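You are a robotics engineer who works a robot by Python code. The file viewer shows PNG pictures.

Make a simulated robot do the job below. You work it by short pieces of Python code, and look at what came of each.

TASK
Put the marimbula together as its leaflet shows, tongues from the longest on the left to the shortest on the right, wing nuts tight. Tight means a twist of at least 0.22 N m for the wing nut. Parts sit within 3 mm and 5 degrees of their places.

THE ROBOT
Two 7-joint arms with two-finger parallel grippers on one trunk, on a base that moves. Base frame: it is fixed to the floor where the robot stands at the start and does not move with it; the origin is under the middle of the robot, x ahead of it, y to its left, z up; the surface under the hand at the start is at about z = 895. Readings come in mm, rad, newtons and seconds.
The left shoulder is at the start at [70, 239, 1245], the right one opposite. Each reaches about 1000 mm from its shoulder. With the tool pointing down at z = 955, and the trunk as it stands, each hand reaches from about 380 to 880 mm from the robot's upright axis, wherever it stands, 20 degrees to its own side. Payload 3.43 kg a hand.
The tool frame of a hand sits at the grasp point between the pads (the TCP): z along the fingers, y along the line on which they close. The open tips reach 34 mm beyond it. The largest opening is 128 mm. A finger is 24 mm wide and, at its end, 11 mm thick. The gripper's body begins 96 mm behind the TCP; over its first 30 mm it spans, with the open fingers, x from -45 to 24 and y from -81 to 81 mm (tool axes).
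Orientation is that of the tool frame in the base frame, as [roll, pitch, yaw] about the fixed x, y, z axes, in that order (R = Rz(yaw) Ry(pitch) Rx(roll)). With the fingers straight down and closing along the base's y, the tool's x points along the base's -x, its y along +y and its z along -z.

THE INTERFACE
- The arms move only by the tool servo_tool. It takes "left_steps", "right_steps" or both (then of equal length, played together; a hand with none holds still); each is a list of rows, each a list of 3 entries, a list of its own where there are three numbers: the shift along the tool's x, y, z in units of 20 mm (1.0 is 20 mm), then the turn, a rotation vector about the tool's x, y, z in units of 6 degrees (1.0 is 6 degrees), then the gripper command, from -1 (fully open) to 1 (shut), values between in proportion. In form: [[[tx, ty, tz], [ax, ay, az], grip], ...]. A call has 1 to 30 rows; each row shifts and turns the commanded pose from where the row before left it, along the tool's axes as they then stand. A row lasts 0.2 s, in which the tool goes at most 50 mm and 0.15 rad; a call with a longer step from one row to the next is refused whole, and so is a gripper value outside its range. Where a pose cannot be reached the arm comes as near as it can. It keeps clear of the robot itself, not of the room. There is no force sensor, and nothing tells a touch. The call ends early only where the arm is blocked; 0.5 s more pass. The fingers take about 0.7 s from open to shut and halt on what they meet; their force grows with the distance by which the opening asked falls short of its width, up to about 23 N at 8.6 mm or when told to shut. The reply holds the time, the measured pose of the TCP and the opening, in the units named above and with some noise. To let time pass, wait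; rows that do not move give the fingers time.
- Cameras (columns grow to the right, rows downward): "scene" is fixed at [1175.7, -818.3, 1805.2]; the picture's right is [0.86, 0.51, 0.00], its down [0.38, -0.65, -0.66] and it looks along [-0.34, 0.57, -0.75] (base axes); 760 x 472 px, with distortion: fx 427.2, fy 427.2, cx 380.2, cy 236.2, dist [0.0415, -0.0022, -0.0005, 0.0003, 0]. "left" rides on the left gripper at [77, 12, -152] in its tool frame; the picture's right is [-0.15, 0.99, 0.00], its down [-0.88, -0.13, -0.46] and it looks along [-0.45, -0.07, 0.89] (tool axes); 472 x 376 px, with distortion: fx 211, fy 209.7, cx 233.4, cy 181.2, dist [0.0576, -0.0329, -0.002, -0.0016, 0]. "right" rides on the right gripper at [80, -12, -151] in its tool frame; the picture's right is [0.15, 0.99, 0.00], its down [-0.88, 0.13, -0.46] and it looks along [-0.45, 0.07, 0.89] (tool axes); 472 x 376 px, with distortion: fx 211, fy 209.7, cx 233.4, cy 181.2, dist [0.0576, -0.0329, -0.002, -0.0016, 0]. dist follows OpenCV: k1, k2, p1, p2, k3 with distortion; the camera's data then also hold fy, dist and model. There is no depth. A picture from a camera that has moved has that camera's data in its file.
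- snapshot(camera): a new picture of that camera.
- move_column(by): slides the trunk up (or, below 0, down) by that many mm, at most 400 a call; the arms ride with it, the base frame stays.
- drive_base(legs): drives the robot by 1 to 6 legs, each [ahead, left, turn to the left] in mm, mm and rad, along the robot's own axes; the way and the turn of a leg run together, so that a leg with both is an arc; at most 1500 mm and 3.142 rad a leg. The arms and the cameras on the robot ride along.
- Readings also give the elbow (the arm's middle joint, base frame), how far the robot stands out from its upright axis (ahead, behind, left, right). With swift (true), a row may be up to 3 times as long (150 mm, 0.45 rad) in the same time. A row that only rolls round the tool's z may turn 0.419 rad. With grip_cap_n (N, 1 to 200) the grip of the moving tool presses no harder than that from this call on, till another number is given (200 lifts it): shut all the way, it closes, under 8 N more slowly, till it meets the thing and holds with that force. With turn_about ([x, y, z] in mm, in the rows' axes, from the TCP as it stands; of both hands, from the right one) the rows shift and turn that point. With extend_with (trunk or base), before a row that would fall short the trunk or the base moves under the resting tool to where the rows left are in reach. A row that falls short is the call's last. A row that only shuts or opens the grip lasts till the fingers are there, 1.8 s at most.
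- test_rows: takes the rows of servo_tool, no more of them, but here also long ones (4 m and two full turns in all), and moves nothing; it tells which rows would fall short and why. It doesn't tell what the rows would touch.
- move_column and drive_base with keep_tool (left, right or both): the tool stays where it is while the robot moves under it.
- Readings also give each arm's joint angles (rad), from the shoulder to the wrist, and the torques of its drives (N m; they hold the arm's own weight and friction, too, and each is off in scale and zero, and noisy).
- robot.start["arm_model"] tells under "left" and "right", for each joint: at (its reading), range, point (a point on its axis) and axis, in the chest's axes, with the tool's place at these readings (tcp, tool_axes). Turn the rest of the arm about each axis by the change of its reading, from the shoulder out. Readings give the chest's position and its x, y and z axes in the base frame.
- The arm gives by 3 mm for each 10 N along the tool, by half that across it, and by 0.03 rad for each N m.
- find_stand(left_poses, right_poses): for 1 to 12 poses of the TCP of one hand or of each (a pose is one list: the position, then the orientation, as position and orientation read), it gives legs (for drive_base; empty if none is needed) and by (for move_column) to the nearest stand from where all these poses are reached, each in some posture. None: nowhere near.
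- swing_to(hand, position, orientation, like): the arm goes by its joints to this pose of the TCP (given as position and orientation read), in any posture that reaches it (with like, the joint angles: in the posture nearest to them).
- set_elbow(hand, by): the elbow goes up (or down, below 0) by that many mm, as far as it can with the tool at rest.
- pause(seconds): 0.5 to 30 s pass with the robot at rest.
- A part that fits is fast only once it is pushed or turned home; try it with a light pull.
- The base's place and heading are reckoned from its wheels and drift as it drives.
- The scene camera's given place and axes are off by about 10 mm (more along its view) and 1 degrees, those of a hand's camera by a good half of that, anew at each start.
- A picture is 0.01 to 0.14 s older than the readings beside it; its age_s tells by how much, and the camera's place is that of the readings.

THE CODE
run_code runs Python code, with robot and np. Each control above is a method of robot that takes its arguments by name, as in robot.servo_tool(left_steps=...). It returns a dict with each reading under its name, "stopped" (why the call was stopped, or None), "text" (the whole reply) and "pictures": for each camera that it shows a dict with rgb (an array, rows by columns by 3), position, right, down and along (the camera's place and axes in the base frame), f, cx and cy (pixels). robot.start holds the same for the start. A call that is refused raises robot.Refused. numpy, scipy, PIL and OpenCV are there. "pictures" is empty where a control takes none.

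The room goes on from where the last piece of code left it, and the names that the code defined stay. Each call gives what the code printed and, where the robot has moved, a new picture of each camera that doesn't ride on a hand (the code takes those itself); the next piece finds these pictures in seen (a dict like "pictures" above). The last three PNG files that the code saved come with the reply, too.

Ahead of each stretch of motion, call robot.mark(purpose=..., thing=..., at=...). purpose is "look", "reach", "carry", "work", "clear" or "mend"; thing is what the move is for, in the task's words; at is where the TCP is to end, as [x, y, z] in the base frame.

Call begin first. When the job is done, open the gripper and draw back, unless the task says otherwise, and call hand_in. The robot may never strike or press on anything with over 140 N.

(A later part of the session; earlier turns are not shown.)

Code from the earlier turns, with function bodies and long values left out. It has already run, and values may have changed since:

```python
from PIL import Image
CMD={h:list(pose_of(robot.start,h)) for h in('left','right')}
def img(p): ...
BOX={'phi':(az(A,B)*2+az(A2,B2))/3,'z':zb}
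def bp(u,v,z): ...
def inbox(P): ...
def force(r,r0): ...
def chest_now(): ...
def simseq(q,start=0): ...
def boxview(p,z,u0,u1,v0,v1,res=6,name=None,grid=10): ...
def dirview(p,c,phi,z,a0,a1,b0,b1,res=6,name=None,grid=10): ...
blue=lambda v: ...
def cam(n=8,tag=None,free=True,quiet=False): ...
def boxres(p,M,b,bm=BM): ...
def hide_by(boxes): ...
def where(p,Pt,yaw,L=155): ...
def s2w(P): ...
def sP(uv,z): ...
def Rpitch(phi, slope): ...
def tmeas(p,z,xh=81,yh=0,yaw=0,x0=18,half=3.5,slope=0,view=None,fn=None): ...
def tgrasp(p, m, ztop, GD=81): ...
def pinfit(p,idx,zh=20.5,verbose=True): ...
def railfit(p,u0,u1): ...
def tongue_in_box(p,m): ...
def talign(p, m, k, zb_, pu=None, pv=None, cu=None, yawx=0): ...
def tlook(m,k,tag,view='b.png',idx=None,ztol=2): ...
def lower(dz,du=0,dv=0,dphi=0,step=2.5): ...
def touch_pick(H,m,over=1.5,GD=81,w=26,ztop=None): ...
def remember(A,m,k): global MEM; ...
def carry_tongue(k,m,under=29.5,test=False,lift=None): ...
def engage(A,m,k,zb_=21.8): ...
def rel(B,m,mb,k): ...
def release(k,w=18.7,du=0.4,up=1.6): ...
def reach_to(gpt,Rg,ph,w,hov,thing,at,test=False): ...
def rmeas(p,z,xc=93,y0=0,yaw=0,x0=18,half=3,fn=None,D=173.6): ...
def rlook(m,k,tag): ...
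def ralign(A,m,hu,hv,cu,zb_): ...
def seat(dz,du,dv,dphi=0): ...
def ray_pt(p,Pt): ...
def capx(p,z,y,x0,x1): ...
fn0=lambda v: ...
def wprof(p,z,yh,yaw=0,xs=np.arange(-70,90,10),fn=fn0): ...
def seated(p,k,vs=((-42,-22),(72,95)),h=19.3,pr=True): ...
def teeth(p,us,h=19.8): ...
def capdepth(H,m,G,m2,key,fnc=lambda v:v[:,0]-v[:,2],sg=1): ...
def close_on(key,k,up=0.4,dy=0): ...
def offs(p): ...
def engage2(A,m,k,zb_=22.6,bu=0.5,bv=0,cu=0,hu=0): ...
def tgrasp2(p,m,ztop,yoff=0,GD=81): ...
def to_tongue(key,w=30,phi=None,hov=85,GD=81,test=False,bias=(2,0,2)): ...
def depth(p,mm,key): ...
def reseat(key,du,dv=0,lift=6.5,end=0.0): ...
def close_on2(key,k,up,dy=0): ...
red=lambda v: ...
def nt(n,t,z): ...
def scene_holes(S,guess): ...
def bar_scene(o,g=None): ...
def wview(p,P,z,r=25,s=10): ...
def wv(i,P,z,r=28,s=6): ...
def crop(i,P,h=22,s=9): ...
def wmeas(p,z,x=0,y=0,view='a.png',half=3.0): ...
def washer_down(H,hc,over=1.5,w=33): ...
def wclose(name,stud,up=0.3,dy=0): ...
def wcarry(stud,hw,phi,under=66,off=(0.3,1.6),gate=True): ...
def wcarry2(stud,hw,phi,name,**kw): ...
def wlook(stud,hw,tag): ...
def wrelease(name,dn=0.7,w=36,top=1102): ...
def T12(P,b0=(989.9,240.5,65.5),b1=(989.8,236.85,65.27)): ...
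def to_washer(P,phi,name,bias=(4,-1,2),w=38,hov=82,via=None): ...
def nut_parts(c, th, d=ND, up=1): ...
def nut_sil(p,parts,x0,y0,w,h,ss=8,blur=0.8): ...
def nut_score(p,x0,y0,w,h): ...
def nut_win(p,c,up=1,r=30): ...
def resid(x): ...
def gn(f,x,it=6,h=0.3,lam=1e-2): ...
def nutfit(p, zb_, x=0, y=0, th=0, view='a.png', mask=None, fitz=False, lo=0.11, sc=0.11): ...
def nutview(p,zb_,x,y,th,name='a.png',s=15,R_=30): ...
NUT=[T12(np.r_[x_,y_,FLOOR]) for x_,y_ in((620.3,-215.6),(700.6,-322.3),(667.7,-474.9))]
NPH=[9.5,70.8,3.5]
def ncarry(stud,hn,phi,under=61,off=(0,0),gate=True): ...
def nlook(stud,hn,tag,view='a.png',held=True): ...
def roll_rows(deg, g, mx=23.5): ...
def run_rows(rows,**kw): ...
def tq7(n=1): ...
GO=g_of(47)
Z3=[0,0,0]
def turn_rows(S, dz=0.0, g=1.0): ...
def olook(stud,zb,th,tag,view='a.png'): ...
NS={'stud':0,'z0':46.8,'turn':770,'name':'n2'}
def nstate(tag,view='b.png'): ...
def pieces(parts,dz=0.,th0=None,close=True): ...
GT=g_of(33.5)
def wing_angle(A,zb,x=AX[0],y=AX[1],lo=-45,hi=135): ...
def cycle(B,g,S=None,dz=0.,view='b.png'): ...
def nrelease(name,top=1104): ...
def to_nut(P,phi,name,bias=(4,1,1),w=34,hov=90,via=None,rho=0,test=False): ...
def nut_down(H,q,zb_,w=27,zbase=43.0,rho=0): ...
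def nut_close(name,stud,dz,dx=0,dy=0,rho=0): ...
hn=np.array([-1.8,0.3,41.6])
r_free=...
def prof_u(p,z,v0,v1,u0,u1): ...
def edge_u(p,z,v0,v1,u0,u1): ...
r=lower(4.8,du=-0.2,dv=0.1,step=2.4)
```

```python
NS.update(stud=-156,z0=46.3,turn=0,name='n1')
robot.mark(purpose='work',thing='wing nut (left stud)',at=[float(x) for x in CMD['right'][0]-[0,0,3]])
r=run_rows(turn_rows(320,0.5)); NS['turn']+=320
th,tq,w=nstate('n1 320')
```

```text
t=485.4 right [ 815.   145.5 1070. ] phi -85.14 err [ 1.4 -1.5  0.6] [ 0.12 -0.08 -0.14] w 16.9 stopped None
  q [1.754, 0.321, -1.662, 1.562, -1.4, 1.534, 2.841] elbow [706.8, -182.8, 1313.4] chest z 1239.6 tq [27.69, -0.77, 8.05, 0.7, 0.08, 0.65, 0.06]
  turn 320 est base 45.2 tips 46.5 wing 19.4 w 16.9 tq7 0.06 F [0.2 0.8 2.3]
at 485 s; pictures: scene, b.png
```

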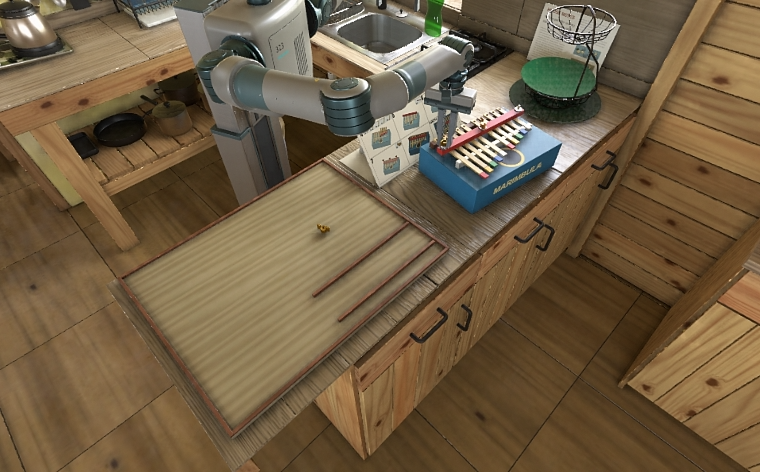

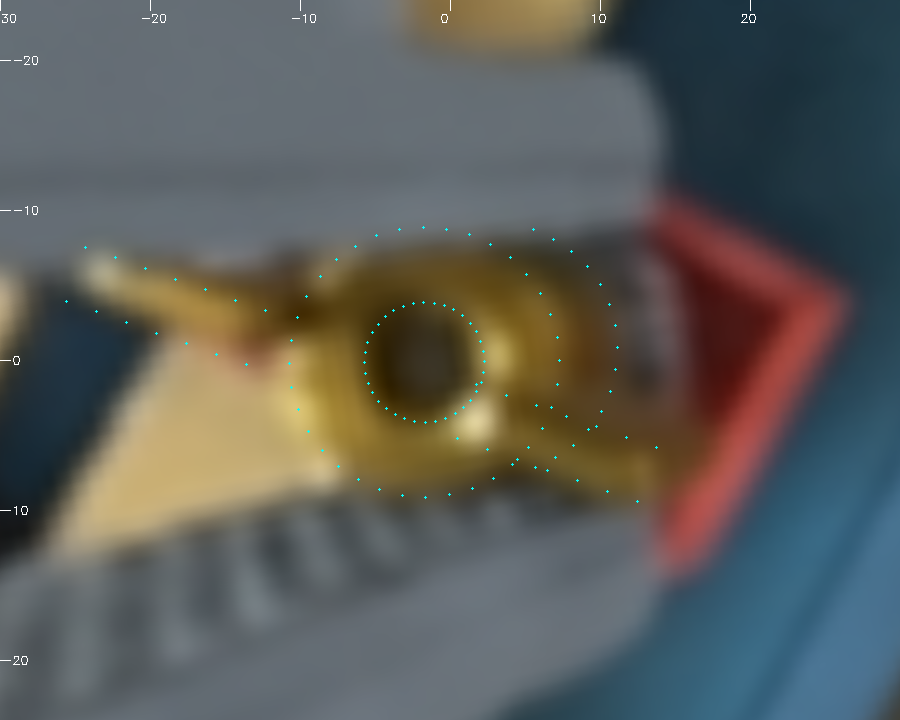

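```python
def cycle(B,g,S=None,dz=0.,view='b.png',wr=None,vg='a.png'):
    S=B if S is None else S; wr=wr or ((16,18) if g==1 else (35,39))
    r=run_rows([[Z3,Z3,GO]]+roll_rows(-B,GO)+[[Z3,Z3,g]]); th0,_,w0=nstate('%s grip %d'%(NS['name'],NS['turn']),view=vg)
    if r['stopped'] or not wr[0]<w0<wr[1]: print('grip odd'); return None
    r=run_rows(turn_rows(S,dz,g)); NS['turn']+=S
    return (th0,)+nstate('%s %d'%(NS['name'],NS['turn']),view=view)
res=cycle(318,1.,dz=1.2)
```

```text
t=489.7 right [ 814.2  145.6 1068.7] phi -127.31 err [ 0.6 -1.4 -0.7] [-0.08  0.18 -0.31] w 17.1 stopped None
  q [1.616, 0.318, -1.468, 1.56, -1.527, 1.689, -2.69] elbow [714.0, -180.8, 1269.8] chest z 1243.9 tq [28.88, -2.29, 9.72, 0.73, -0.12, -0.06, -0.03]
  turn 320 est base 45.2 tips 46.1 wing -19.6 w 17.1 tq7 -0.03 F [-0.8 -2.7  0.3]
t=493.3 right [ 814.8  146.5 1068.4] phi -85.37 err [ 1.2 -0.5  0.2] [ 0.02 -0.21 -0.37] w 16.9 stopped None
  q [1.735, 0.321, -1.648, 1.567, -1.421, 1.543, 2.852] elbow [704.8, -180.4, 1312.5] chest z 1243.7 tq [29.54, -0.54, 8.66, 0.44, 0.17, 0.91, -0.02]
  turn 638 est base 44.1 tips 44.8 wing -26.7 w 16.9 tq7 -0.02 F [ 0.5  1.5 -0.8]
at 493 s; pictures: scene, a.png, b.png
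```

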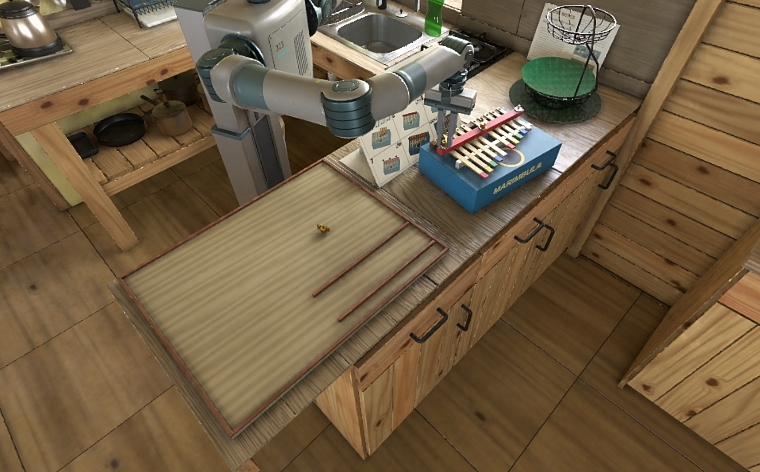

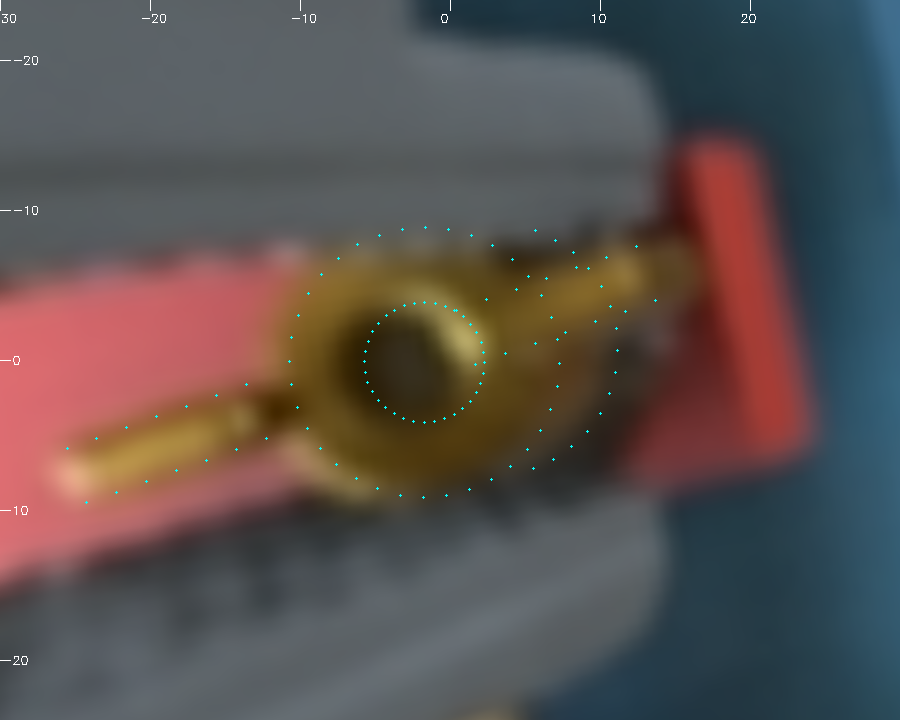

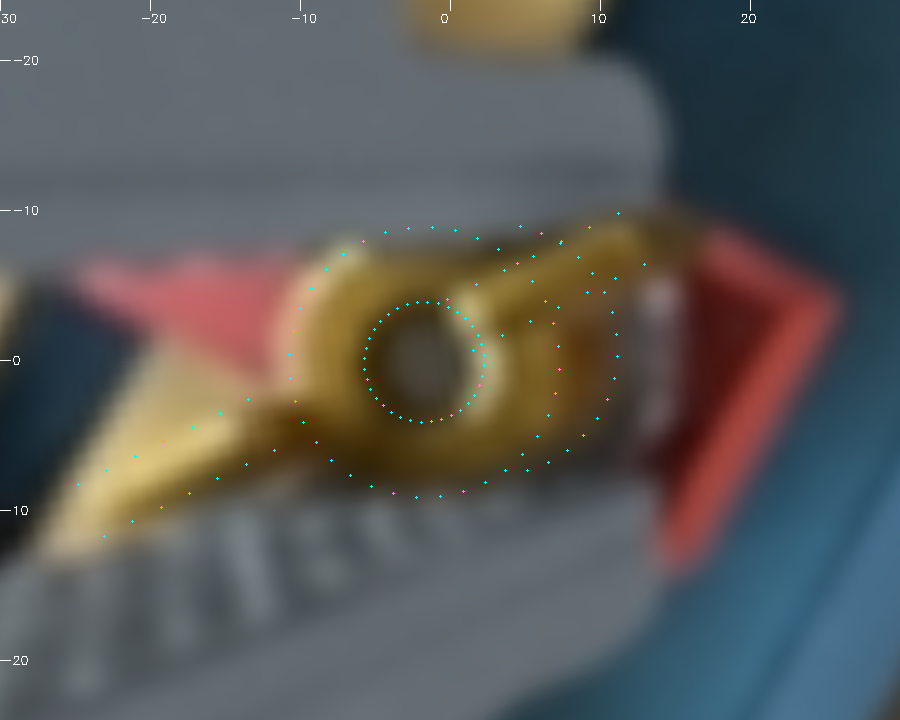

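```python
NS['turn']=632
res=cycle(313,GT,dz=1.0)
```

```text
t=498.0 right [ 815.1  146.  1068. ] phi -132.41 err [ 1.5 -1.  -0.2] [-0.02  0.06 -0.41] w 36.9 stopped None
  q [1.62, 0.319, -1.473, 1.566, -1.527, 1.682, -2.597] elbow [712.1, -178.0, 1266.1] chest z 1242.6 tq [28.93, -2.01, 9.15, 1.91, 0.21, 0.18, 0.1]
  turn 632 est base 44.1 tips 45.0 wing 105.6 w 36.9 tq7 0.10 F [ 2.4 -1.1 -0.4]
t=501.5 right [ 814.1  145.5 1067.2] phi -85.43 err [ 0.5 -1.5  0. ] [-0.04 -0.15 -0.43] w 36.9 stopped None
  q [1.73, 0.323, -1.634, 1.569, -1.428, 1.555, 2.854] elbow [707.7, -180.7, 1301.8] chest z 1239.1 tq [28.29, -0.42, 8.7, 1.56, 0.56, 1.11, 0.05]
  turn 945 est base 43.0 tips 43.5 wing 106.9 w 36.9 tq7 0.05 F [ 3.4  2.2 -0. ]
at 502 s; pictures: scene, a.png, b.png
```

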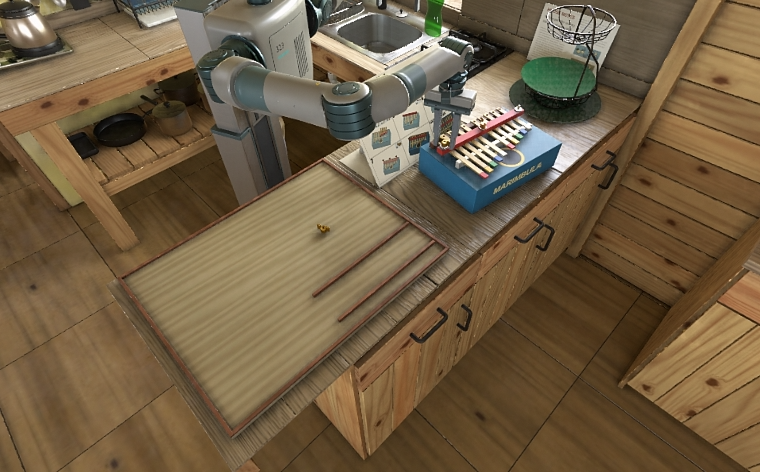

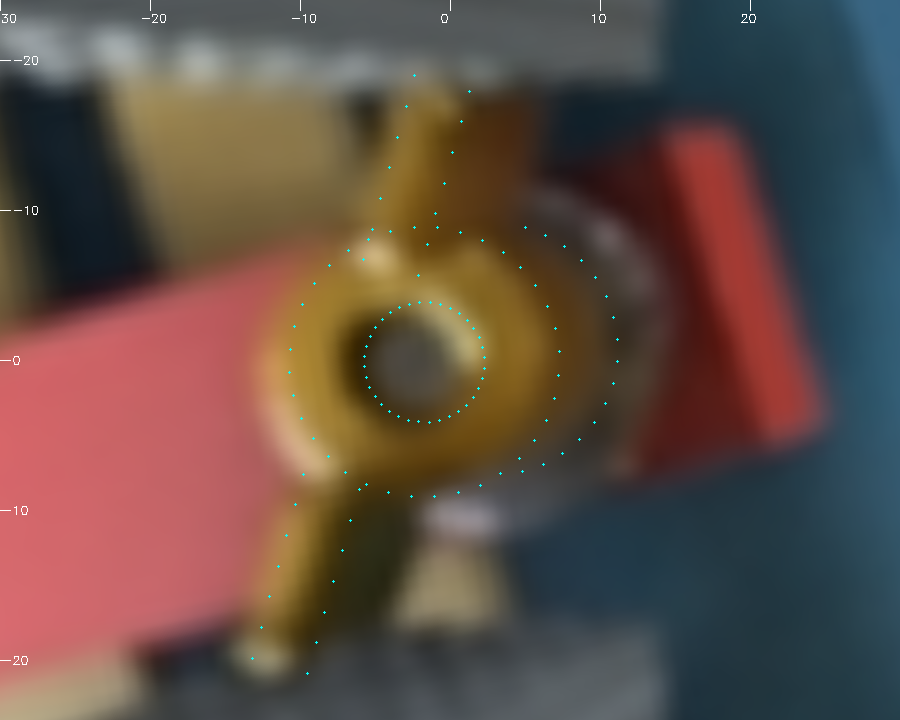

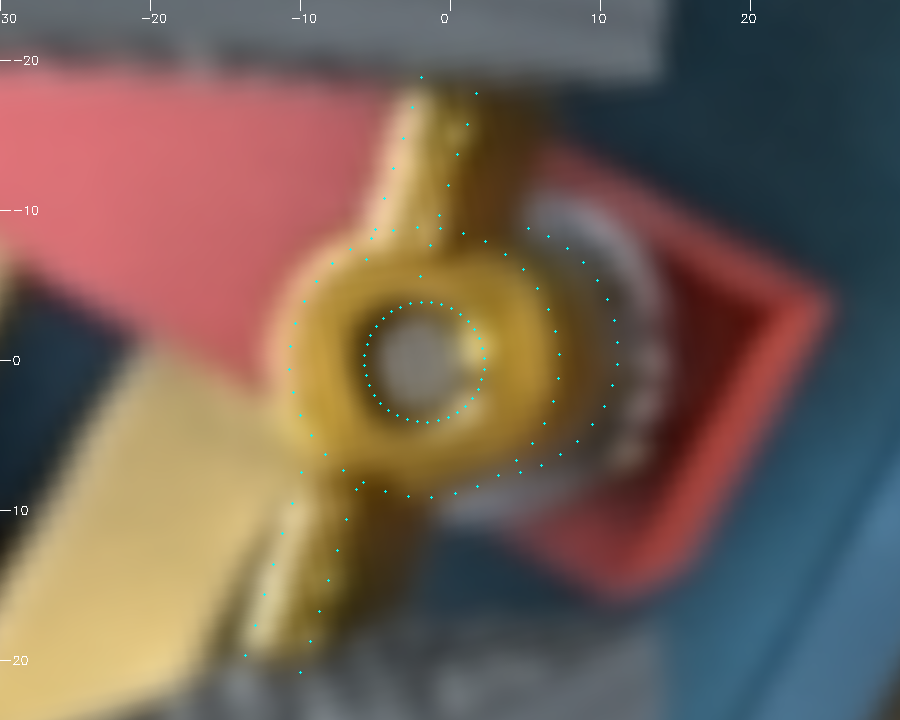

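```python
res=cycle(274,1.,dz=0.0)
```

```text
t=505.7 right [ 813.7  145.1 1066.8] phi -171.03 err [ 0.1 -1.9 -0.4] [-0.18  0.2  -0.03] w 17.2 stopped None
  q [1.627, 0.319, -1.484, 1.564, -1.518, 1.676, -1.925] elbow [714.1, -179.9, 1266.9] chest z 1242.5 tq [28.92, -0.53, 8.9, 1.11, -0.04, 0.64, -0.03]
  turn 945 est base 43.0 tips 43.6 wing 18.4 w 17.2 tq7 -0.03 F [ 1.2  1.1 -0.2]
t=509.1 right [ 815.6  147.1 1065.5] phi -85.31 err [ 2.   0.1 -1.7] [ 0.01 -0.09 -0.31] w 17.2 stopped None
  q [1.724, 0.323, -1.634, 1.569, -1.431, 1.555, 2.852] elbow [710.7, -179.3, 1306.6] chest z 1243.4 tq [29.51, -0.9, 9.59, 1.23, 0.68, 0.67, 0.09]
  turn 1219 est base 42.1 tips 42.4 wing 18.5 w 17.2 tq7 0.09 F [ 2.5  0.9 -1.9]
at 509 s; pictures: scene, a.png, b.png
```

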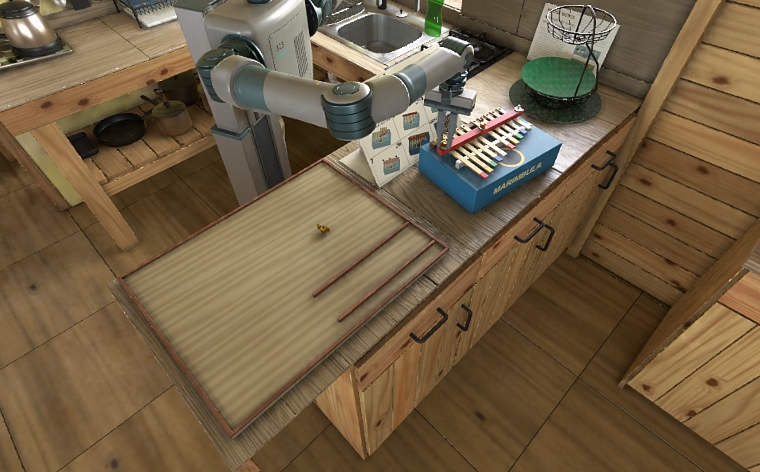

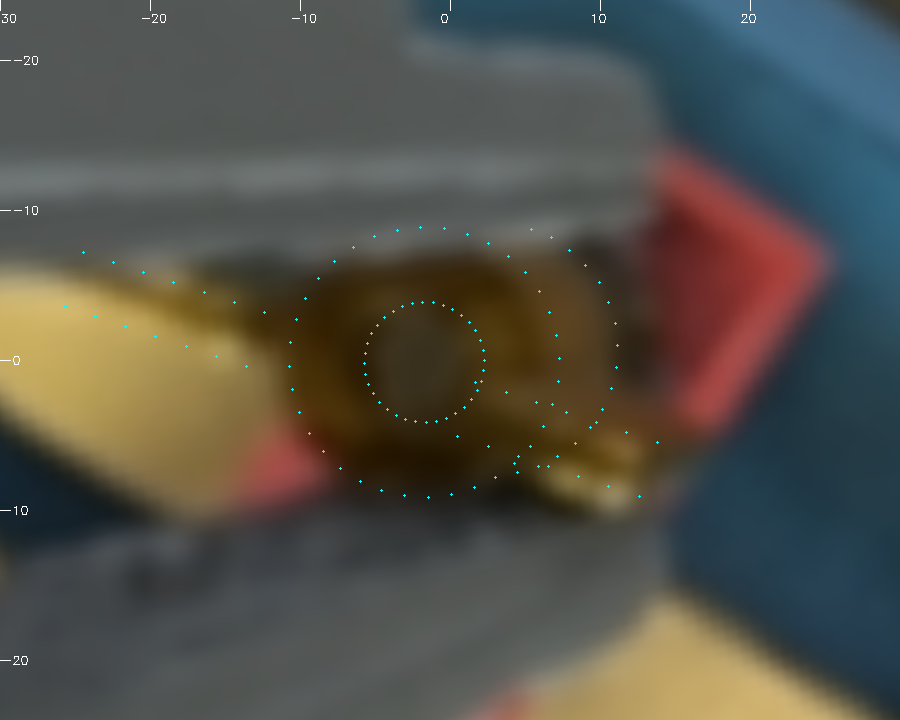

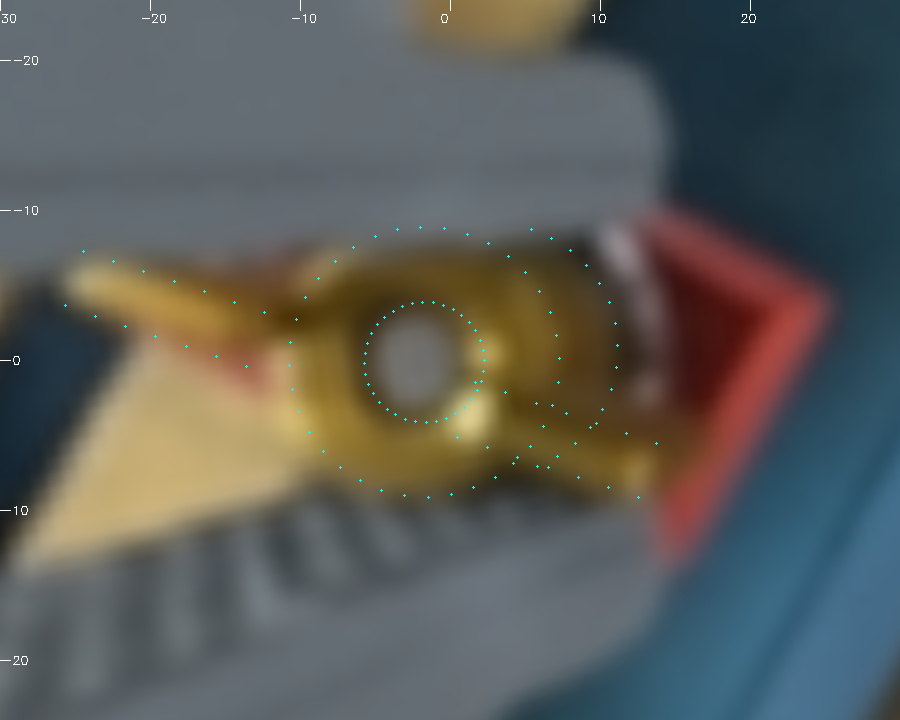

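```python
def last_grip(B,up=0.7):
    rr=roll_rows(-(B-8),GO); r=run_rows([[Z3,Z3,GO],[[0,0,-up/20],[0,0,-8/6],GO]]+rr+[[Z3,Z3,1.]])
    return nstate('%s grip %d'%(NS['name'],NS['turn']),view='a.png')
th,tq,w=last_grip(318)
if 16<w<18:
    r=run_rows(turn_rows(165)); NS['turn']+=160
    th,tq,w=nstate('n1 %d'%NS['turn'])
```

```text
t=513.6 right [ 814.5  144.9 1065.9] phi -127.08 err [ 0.9 -2.1 -2. ] [-0.25  0.15 -0.08] w 17.2 stopped None
  q [1.613, 0.318, -1.468, 1.562, -1.532, 1.688, -2.691] elbow [713.1, -175.7, 1264.0] chest z 1243.8 tq [29.25, -1.42, 9.18, 0.76, -0.3, 0.22, 0.0]
  turn 1219 est base 42.1 tips 43.7 wing -21.4 w 17.2 tq7 0.00 F [-0.6 -0.9 -0.1]
t=516.0 right [ 814.7  146.5 1067.2] phi 67.44 err [ 1.1 -0.5 -0.7] [ 0.33 -0.1  -0.56] w 17.0 stopped None
  q [1.66, 0.325, -1.527, 1.567, -1.491, 1.634, 0.194] elbow [711.6, -179.2, 1279.4] chest z 1240.3 tq [29.08, 0.79, 9.43, 1.25, 0.16, 1.14, 0.02]
  turn 1379 est base 41.5 tips 44.1 wing -25.1 w 17.0 tq7 0.02 F [ 2.6  3.6 -1.6]
at 516 s; pictures: scene, a.png, b.png
```

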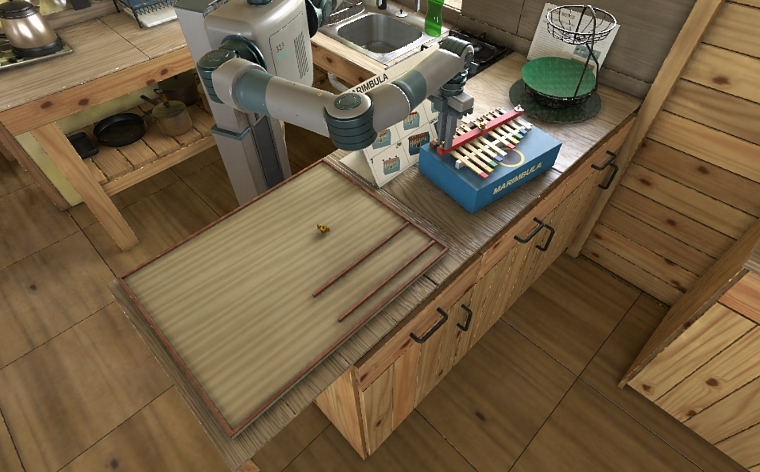

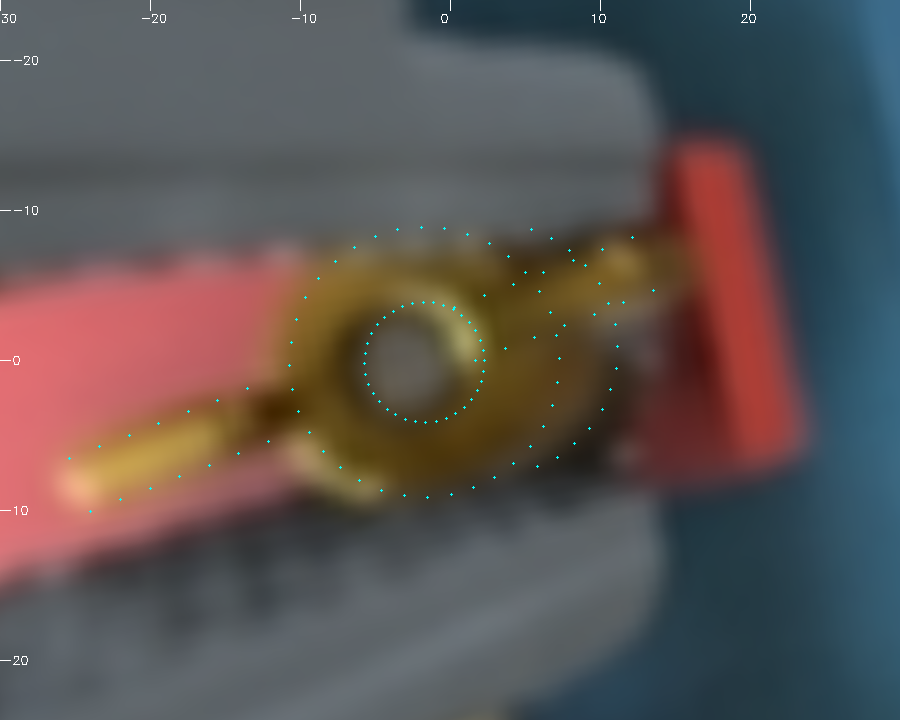

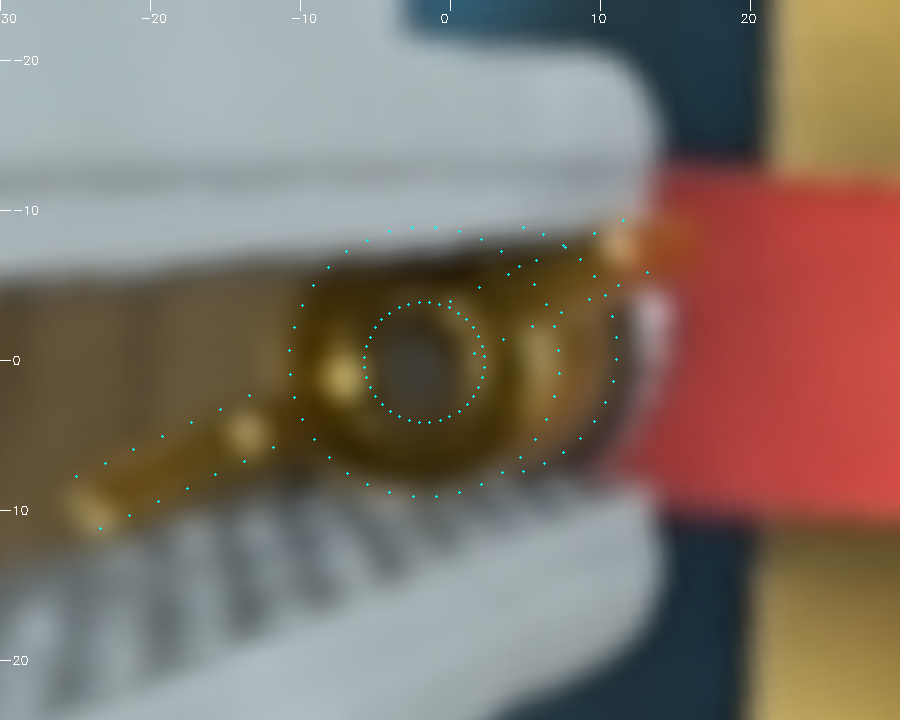

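```python
r=run_rows(turn_rows(65)); NS['turn']+=64
th,tq,w=nstate('n1 %d'%NS['turn'])
```

```text
t=517.5 right [ 815.  146. 1067.] phi 2.29 err [ 1.4 -1.  -0.9] [ 0.15 -0.05 -0.71] w 17.0 stopped None
  q [1.682, 0.323, -1.571, 1.567, -1.47, 1.602, 1.328] elbow [710.0, -179.4, 1289.9] chest z 1242.3 tq [30.3, 0.21, 9.78, 1.6, 0.34, 0.75, 0.04]
  turn 1443 est base 41.3 tips 43.8 wing -27.2 w 17.0 tq7 0.04 F [ 3.1  2.7 -3.4]
at 518 s; pictures: scene, b.png
```

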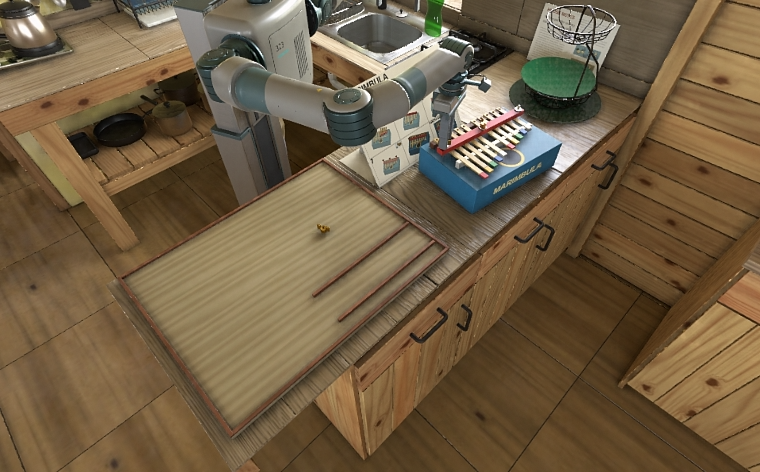

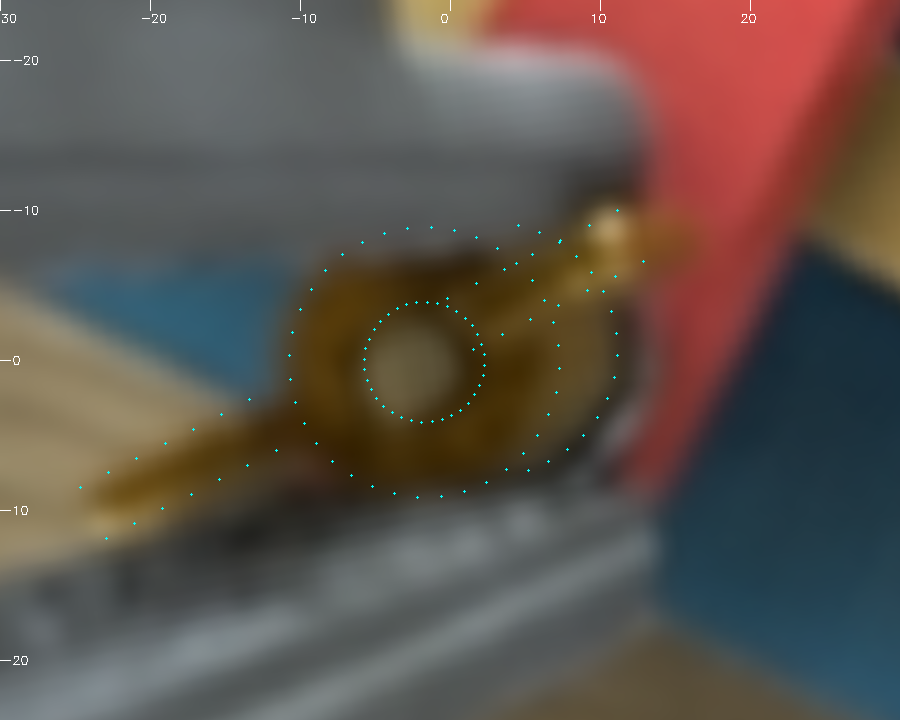

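```python
for S in (45,44):
    r=run_rows(turn_rows(S)); NS['turn']+=S
    th,tq,w=nstate('n1 %d'%NS['turn'])
    if tq>0.15: break
```

```text
t=518.8 right [ 815.7  145.3 1066.7] phi -42.40 err [ 2.1 -1.7 -1.2] [-0.09 -0.15 -0.4 ] w 17.0 stopped None
  q [1.696, 0.325, -1.593, 1.567, -1.457, 1.587, 2.107] elbow [708.1, -181.5, 1295.0] chest z 1242.3 tq [29.68, -0.96, 9.94, 0.63, 0.44, 1.09, 0.15]
  turn 1488 est base 41.1 tips 43.5 wing -27.8 w 17.0 tq7 0.15 F [ 1.6  0.8 -2.1]
t=520.1 right [ 815.4  145.2 1066.5] phi -86.06 err [ 1.8 -1.8 -1.4] [-0.1  -0.16 -0.06] w 17.0 stopped None
  q [1.731, 0.319, -1.637, 1.564, -1.422, 1.555, 2.862] elbow [709.3, -178.6, 1306.1] chest z 1240.3 tq [31.05, -1.6, 10.53, 0.0, 0.39, 0.31, 0.25]
  turn 1532 est base 41.0 tips 43.4 wing -27.8 w 17.0 tq7 0.25 F [-0.6 -1.2 -3.4]
at 520 s; pictures: scene, b.png
```

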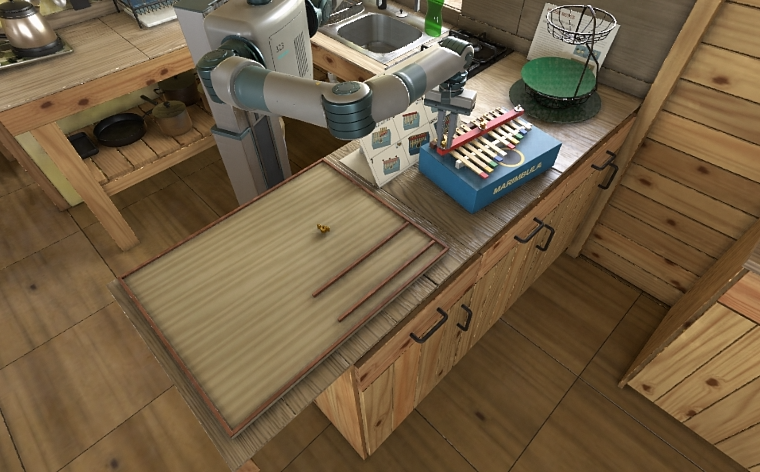

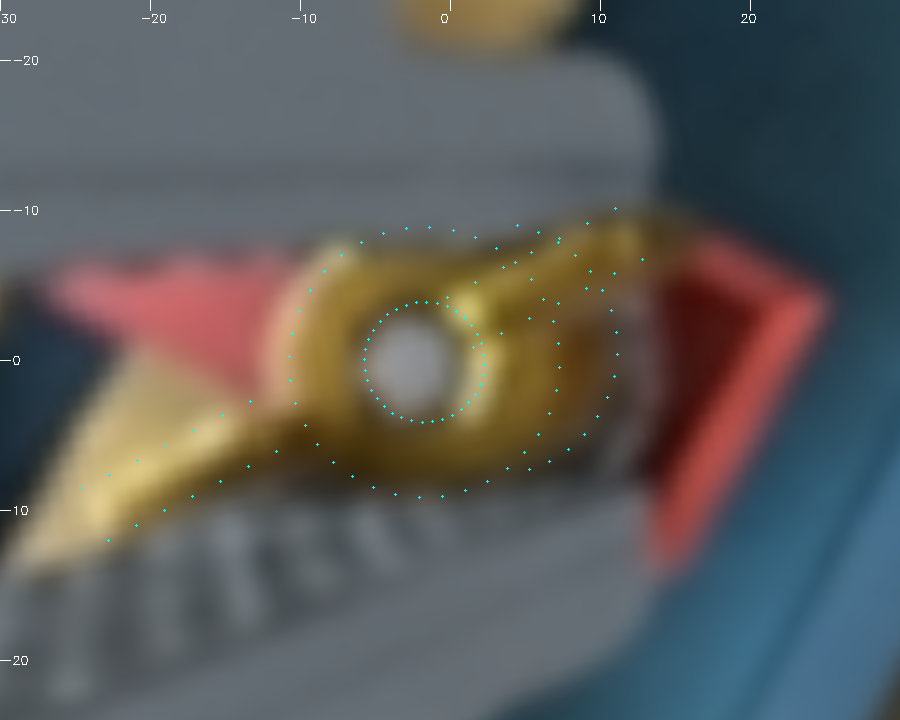

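```python
r=run_rows([[Z3,Z3,GO]]+roll_rows(-184,GO)+[[Z3,Z3,1.]]); th,tq,w=nstate('n1 tight grip',view='a.png')
if 16<w<18:
    r=run_rows(turn_rows(30)); NS['turn']+=26
    th,tq,w=nstate('n1 %d'%NS['turn'])
```

```text
t=523.3 right [ 814.6  145.2 1066.4] phi 97.80 err [ 1.  -1.8 -1.5] [-0.3   0.11 -0.2 ] w 17.1 stopped None
  q [1.655, 0.319, -1.522, 1.559, -1.494, 1.649, -0.339] elbow [710.7, -179.8, 1276.7] chest z 1240.6 tq [29.04, -1.92, 9.49, 1.66, 0.43, 0.26, 0.02]
  turn 1532 est base 41.0 tips 43.6 wing -23.2 w 17.1 tq7 0.02 F [ 2.4 -1.  -0.8]
t=524.4 right [ 814.4  145.6 1066.3] phi 68.12 err [ 0.8 -1.4 -1.6] [-0.2   0.12  0.12] w 17.2 stopped None
  q [1.66, 0.319, -1.531, 1.56, -1.489, 1.641, 0.178] elbow [711.0, -177.8, 1278.2] chest z 1240.6 tq [27.86, -2.13, 10.09, 1.16, 0.71, 0.24, 0.41]
  turn 1558 est base 40.9 tips 42.8 wing -27.0 w 17.2 tq7 0.41 F [ 1.7 -1.9  0.5]
at 524 s; pictures: scene, a.png, b.png
```

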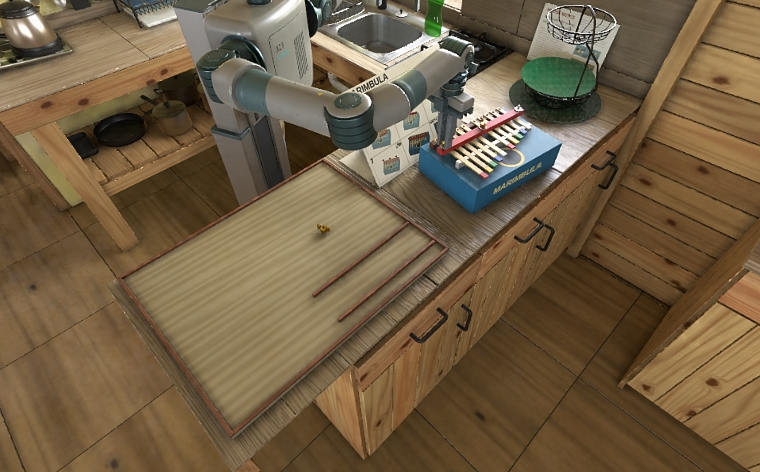

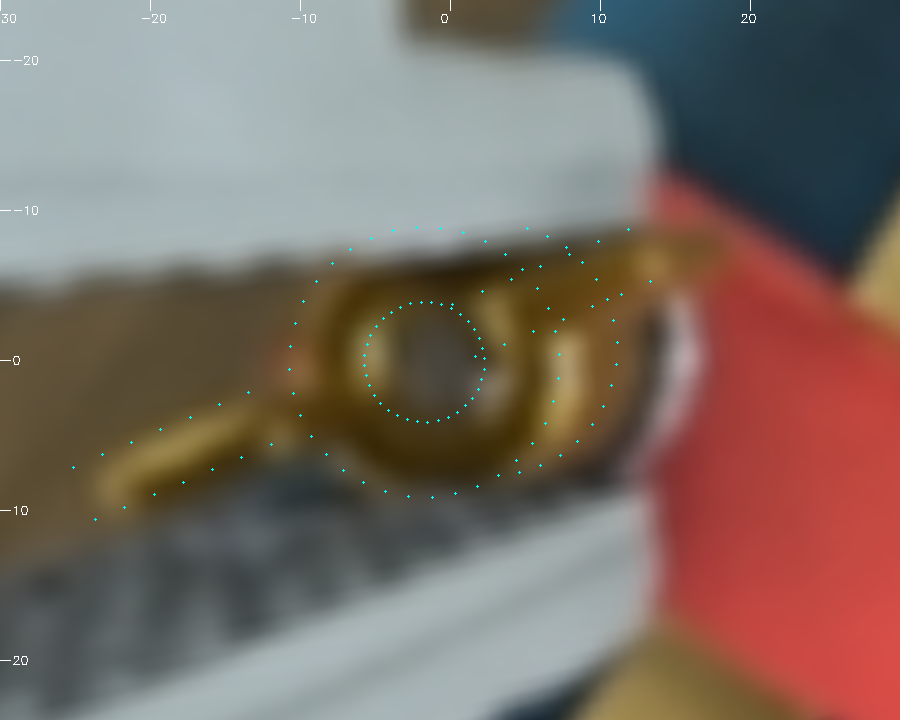

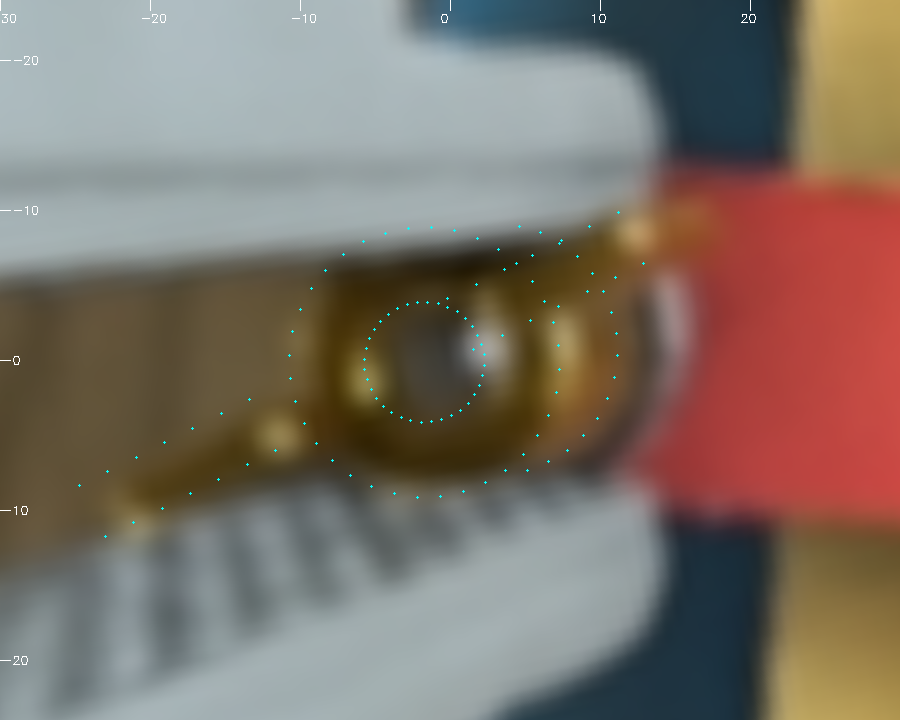

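```python
r=run_rows([[Z3,[0,0,7/6],1.]]*2); NS['turn']+=14
th,tq,w=nstate('n1 %d'%NS['turn'],view=None)
```

```text
t=525.3 right [ 814.3  145.7 1066.2] phi 54.60 err [ 0.7 -1.3 -1.7] [-0.23  0.27  0.6 ] w 17.1 stopped None
  q [1.663, 0.319, -1.536, 1.56, -1.484, 1.637, 0.415] elbow [714.0, -179.3, 1281.4] chest z 1240.6 tq [29.52, -1.56, 11.33, 0.89, 0.48, -0.09, 0.59]
  turn 1572 est base 40.8 tips 43.2 wing -27.8 w 17.1 tq7 0.59 F [ 0.6 -1.8 -2.4]
at 525 s; pictures: scene
```

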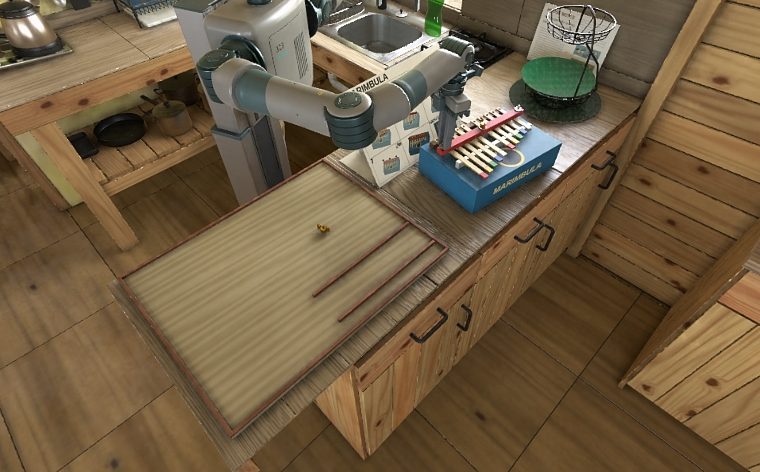

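```python
Rw=nrelease('wing nut (left stud)')
Image.fromarray(Rw['rgb']).resize((944,752),Image.LANCZOS).save('b.png')
BOX.update(ring=np.array([989.7,236.8,983.8]),z=983.8,phi=65.33)
res=to_nut(NUT[0],NPH[0]+0.3,'wing nut (right stud)',rho=20,via=[bp(-270,30,1108)],test=True)
print(inbox(NUT[0]).round(0))
```

```text
t=527.0 right [ 813.1  145.6 1102.6] phi 53.46 err [-0.5 -1.4 -1.4] [-0.03 -0.23 -0.54] w 47.0 stopped None
  q [1.71, 0.318, -1.508, 1.55, -1.445, 1.677, 0.433] elbow [708.0, -179.3, 1300.0] chest z 1241.4 tq [28.88, -1.18, 9.73, 0.11, -0.08, 0.22, -0.03]
pose err [-0.6 -1.8 -1.1] tilt [ 0.02 -0.23]
box [988.15 236.76 983.64  65.29] {'back': (23, -0.02, 0.16), 'front': (19, -0.0, 0.04), 'left': (20, 0.02, 0.17)}
rows 15 end q [ 1.55  1.35 -1.58  2.41 -1.59  1.55  0.66] margin J4 0.10 max step 0.09 elbow z 1235.0 1298.0
not moved
[-568.  -28.  -82.]
at 527 s; pictures: scene, b.png
```

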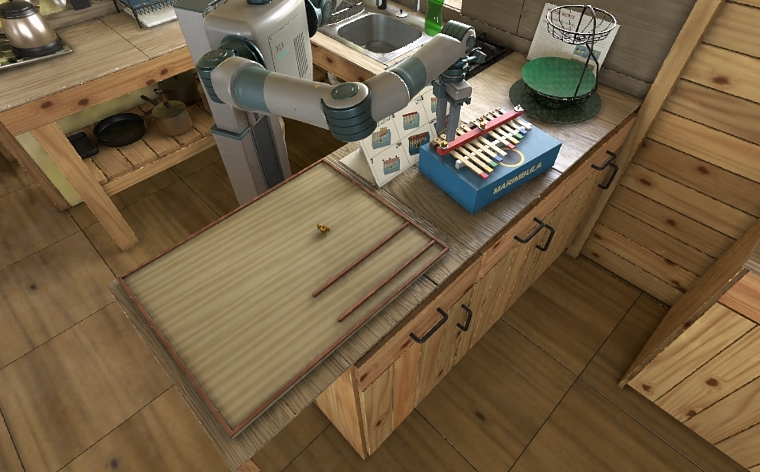

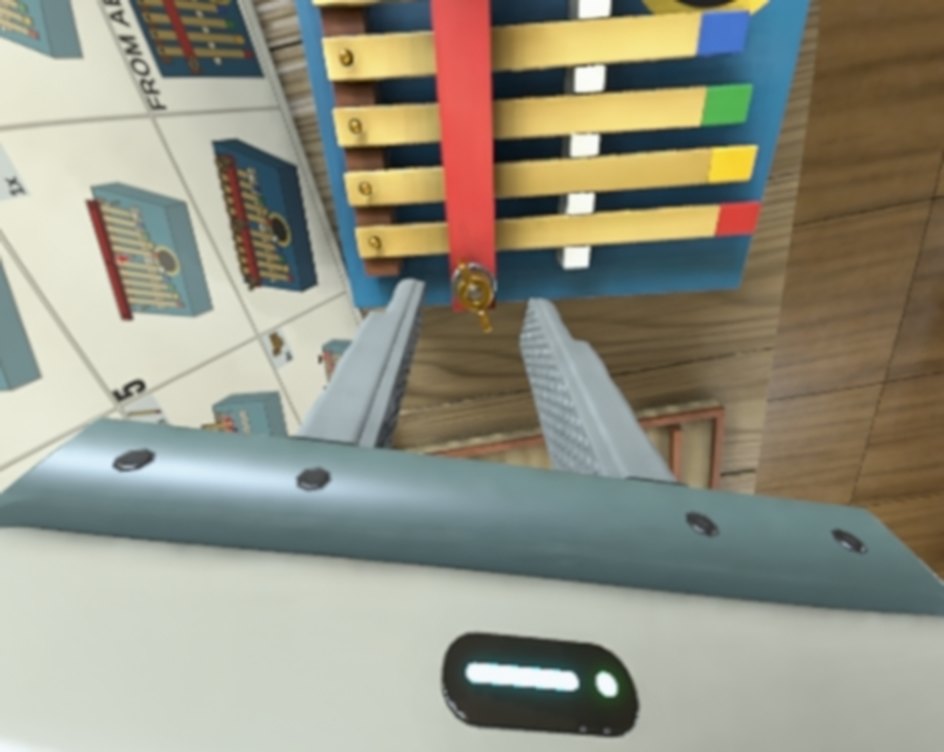

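```python
res=to_nut(NUT[0],NPH[0]+180.3,'wing nut (right stud)',rho=20,via=[bp(-270,30,1108)])
if res: H,q,zb_=res
```

```text
rows 21 end q [ 1.44  1.35 -1.46  2.41 -1.6   1.58 -2.48] margin J4 0.10 max step 0.18 elbow z 1225.0 1298.0
t=532.3 right [ 620.8 -215.7  990.3] phi -150.80 err [-1.6  1.1 -2.1] [ 0.02  0.27 -0.6 ] w 33.7 stopped None
  q [1.428, 1.34, -1.454, 2.414, -1.606, 1.583, -2.456] elbow [464.0, -516.4, 1226.3] chest z 1240.9 tq [12.47, 1.01, 7.42, 1.52, -0.06, 0.29, -0.02]
pose err [-3.1 -0.1 -2.2] tilt [-0.01  0.32]
[ 0.8 -0.6 88.8]
nut in tool: x 0.07 y 0.75 angle 16.9 (base at z 88.8)
at 532 s; pictures: scene, a.png
```

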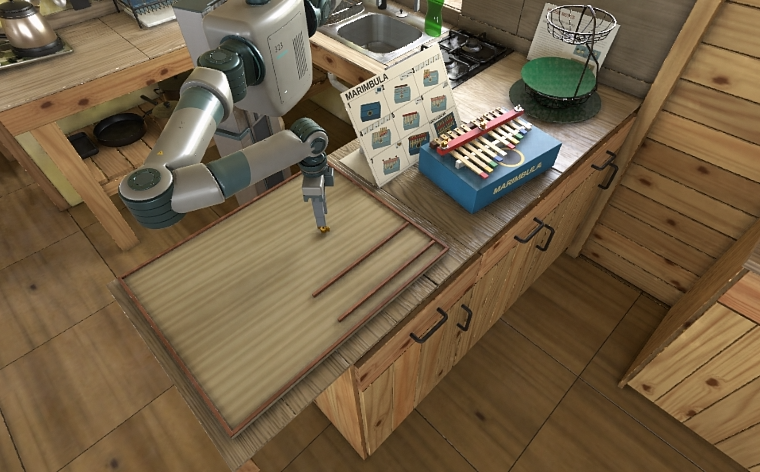

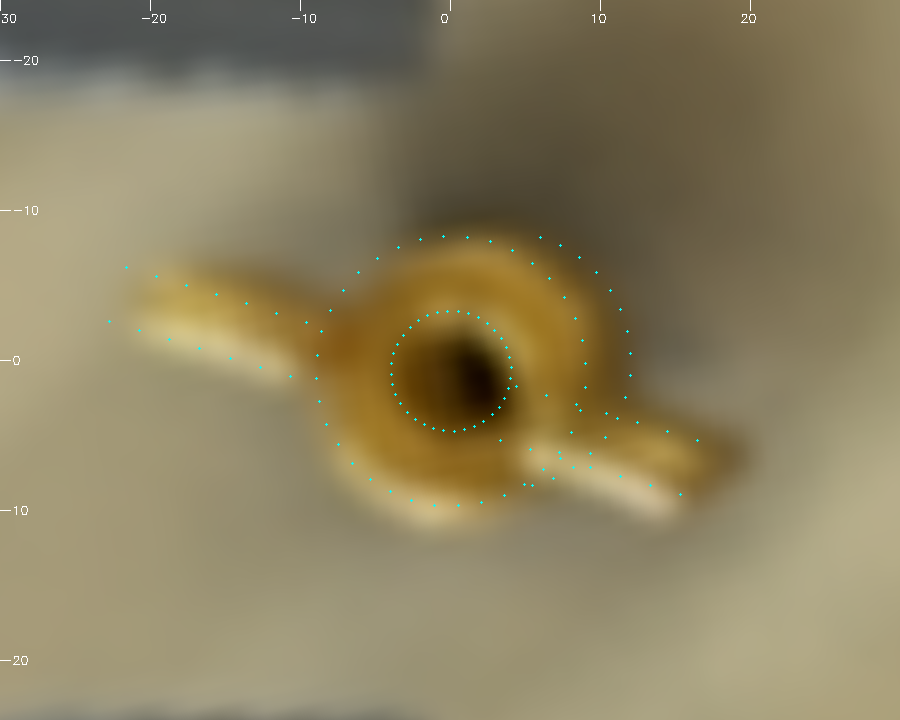

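```python
q=q+[0,0.8,1.5]
res=nut_down(H,q,zb_,rho=20,zbase=42.5)
if res: G,q2,z2=res
```

```text
rows 6 end q [ 1.34  1.34 -1.51  2.41 -1.73  1.5  -2.5 ] margin J4 0.10 max step 0.03 elbow z 1211.0 1224.0
t=534.1 right [ 616.9 -217.5  945.4] phi -148.97 err [-2.9 -0.8 -0.7] [ 0.01  0.21 -0.4 ] w 27.2 stopped None
  q [1.391, 1.344, -1.569, 2.412, -1.73, 1.482, -2.484] elbow [463.9, -517.6, 1216.4] chest z 1239.8 tq [11.33, 1.99, 7.43, 2.25, -0.1, 0.21, -0.01]
F [ 2.2  0.8 -0.3]
pose err [-3.6 -1.  -0.2] tilt [ 0.06 -0.08]
nut in tool: x -2.62 y 0.97 angle 20.4 (base at z 44.5)
at 534 s; pictures: scene, a.png
```

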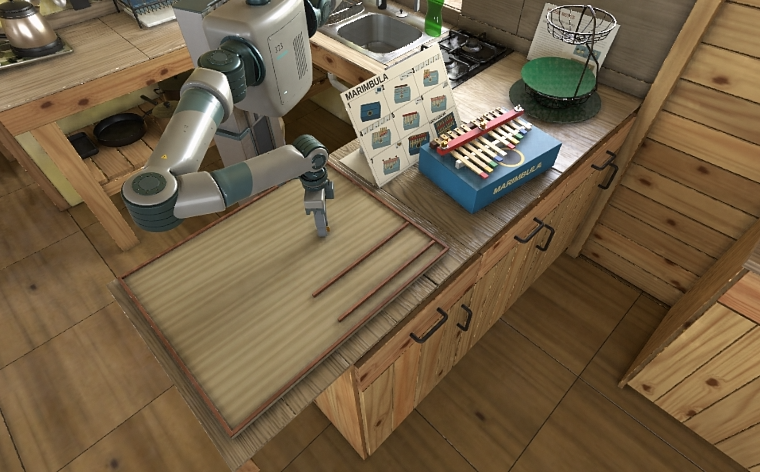

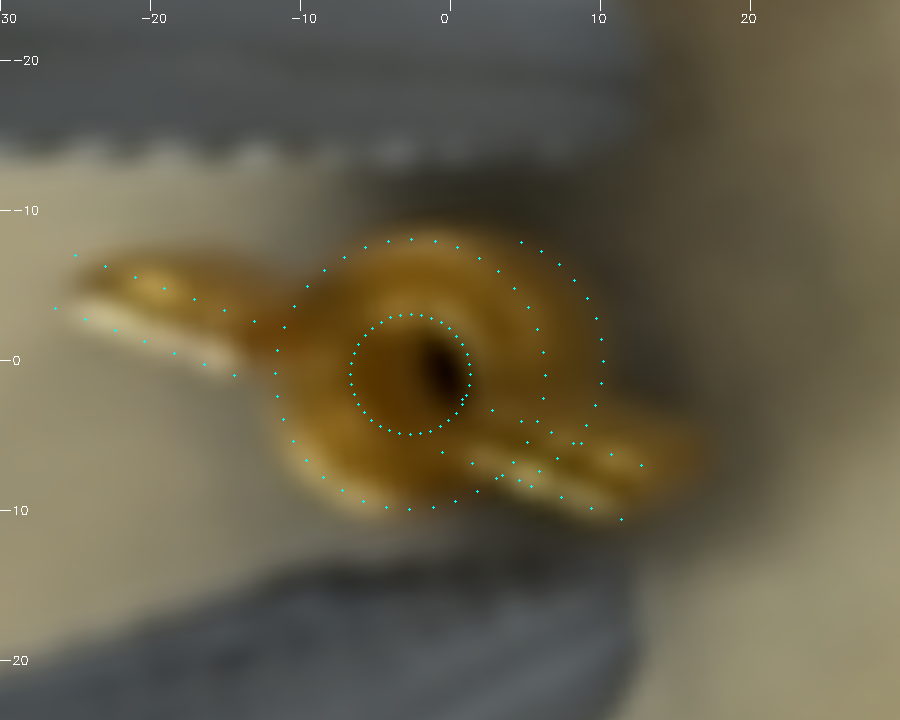

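```python
Gg,qn,zn=nut_close('wing nut (right stud)',156,2.5,dx=-0.8,dy=0.6,rho=20)
```

```text
t=535.4 right [ 617.5 -215.7  943.9] phi -148.97 err [-2.7  0.1  0.3] [ 0.01  0.34 -0.4 ] w 17.0 stopped None
  q [1.386, 1.339, -1.571, 2.409, -1.735, 1.48, -2.482] elbow [461.9, -517.5, 1216.3] chest z 1239.8 tq [12.56, 2.17, 7.26, 2.46, -0.16, 0.19, -0.03]
pose err [-3.6 -0.8  0.1] tilt [0.07 0.02]
nut in tool: x -1.25 y 0.58 angle 19.0 (base at z 42.2)
at 535 s; pictures: scene, a.png
```

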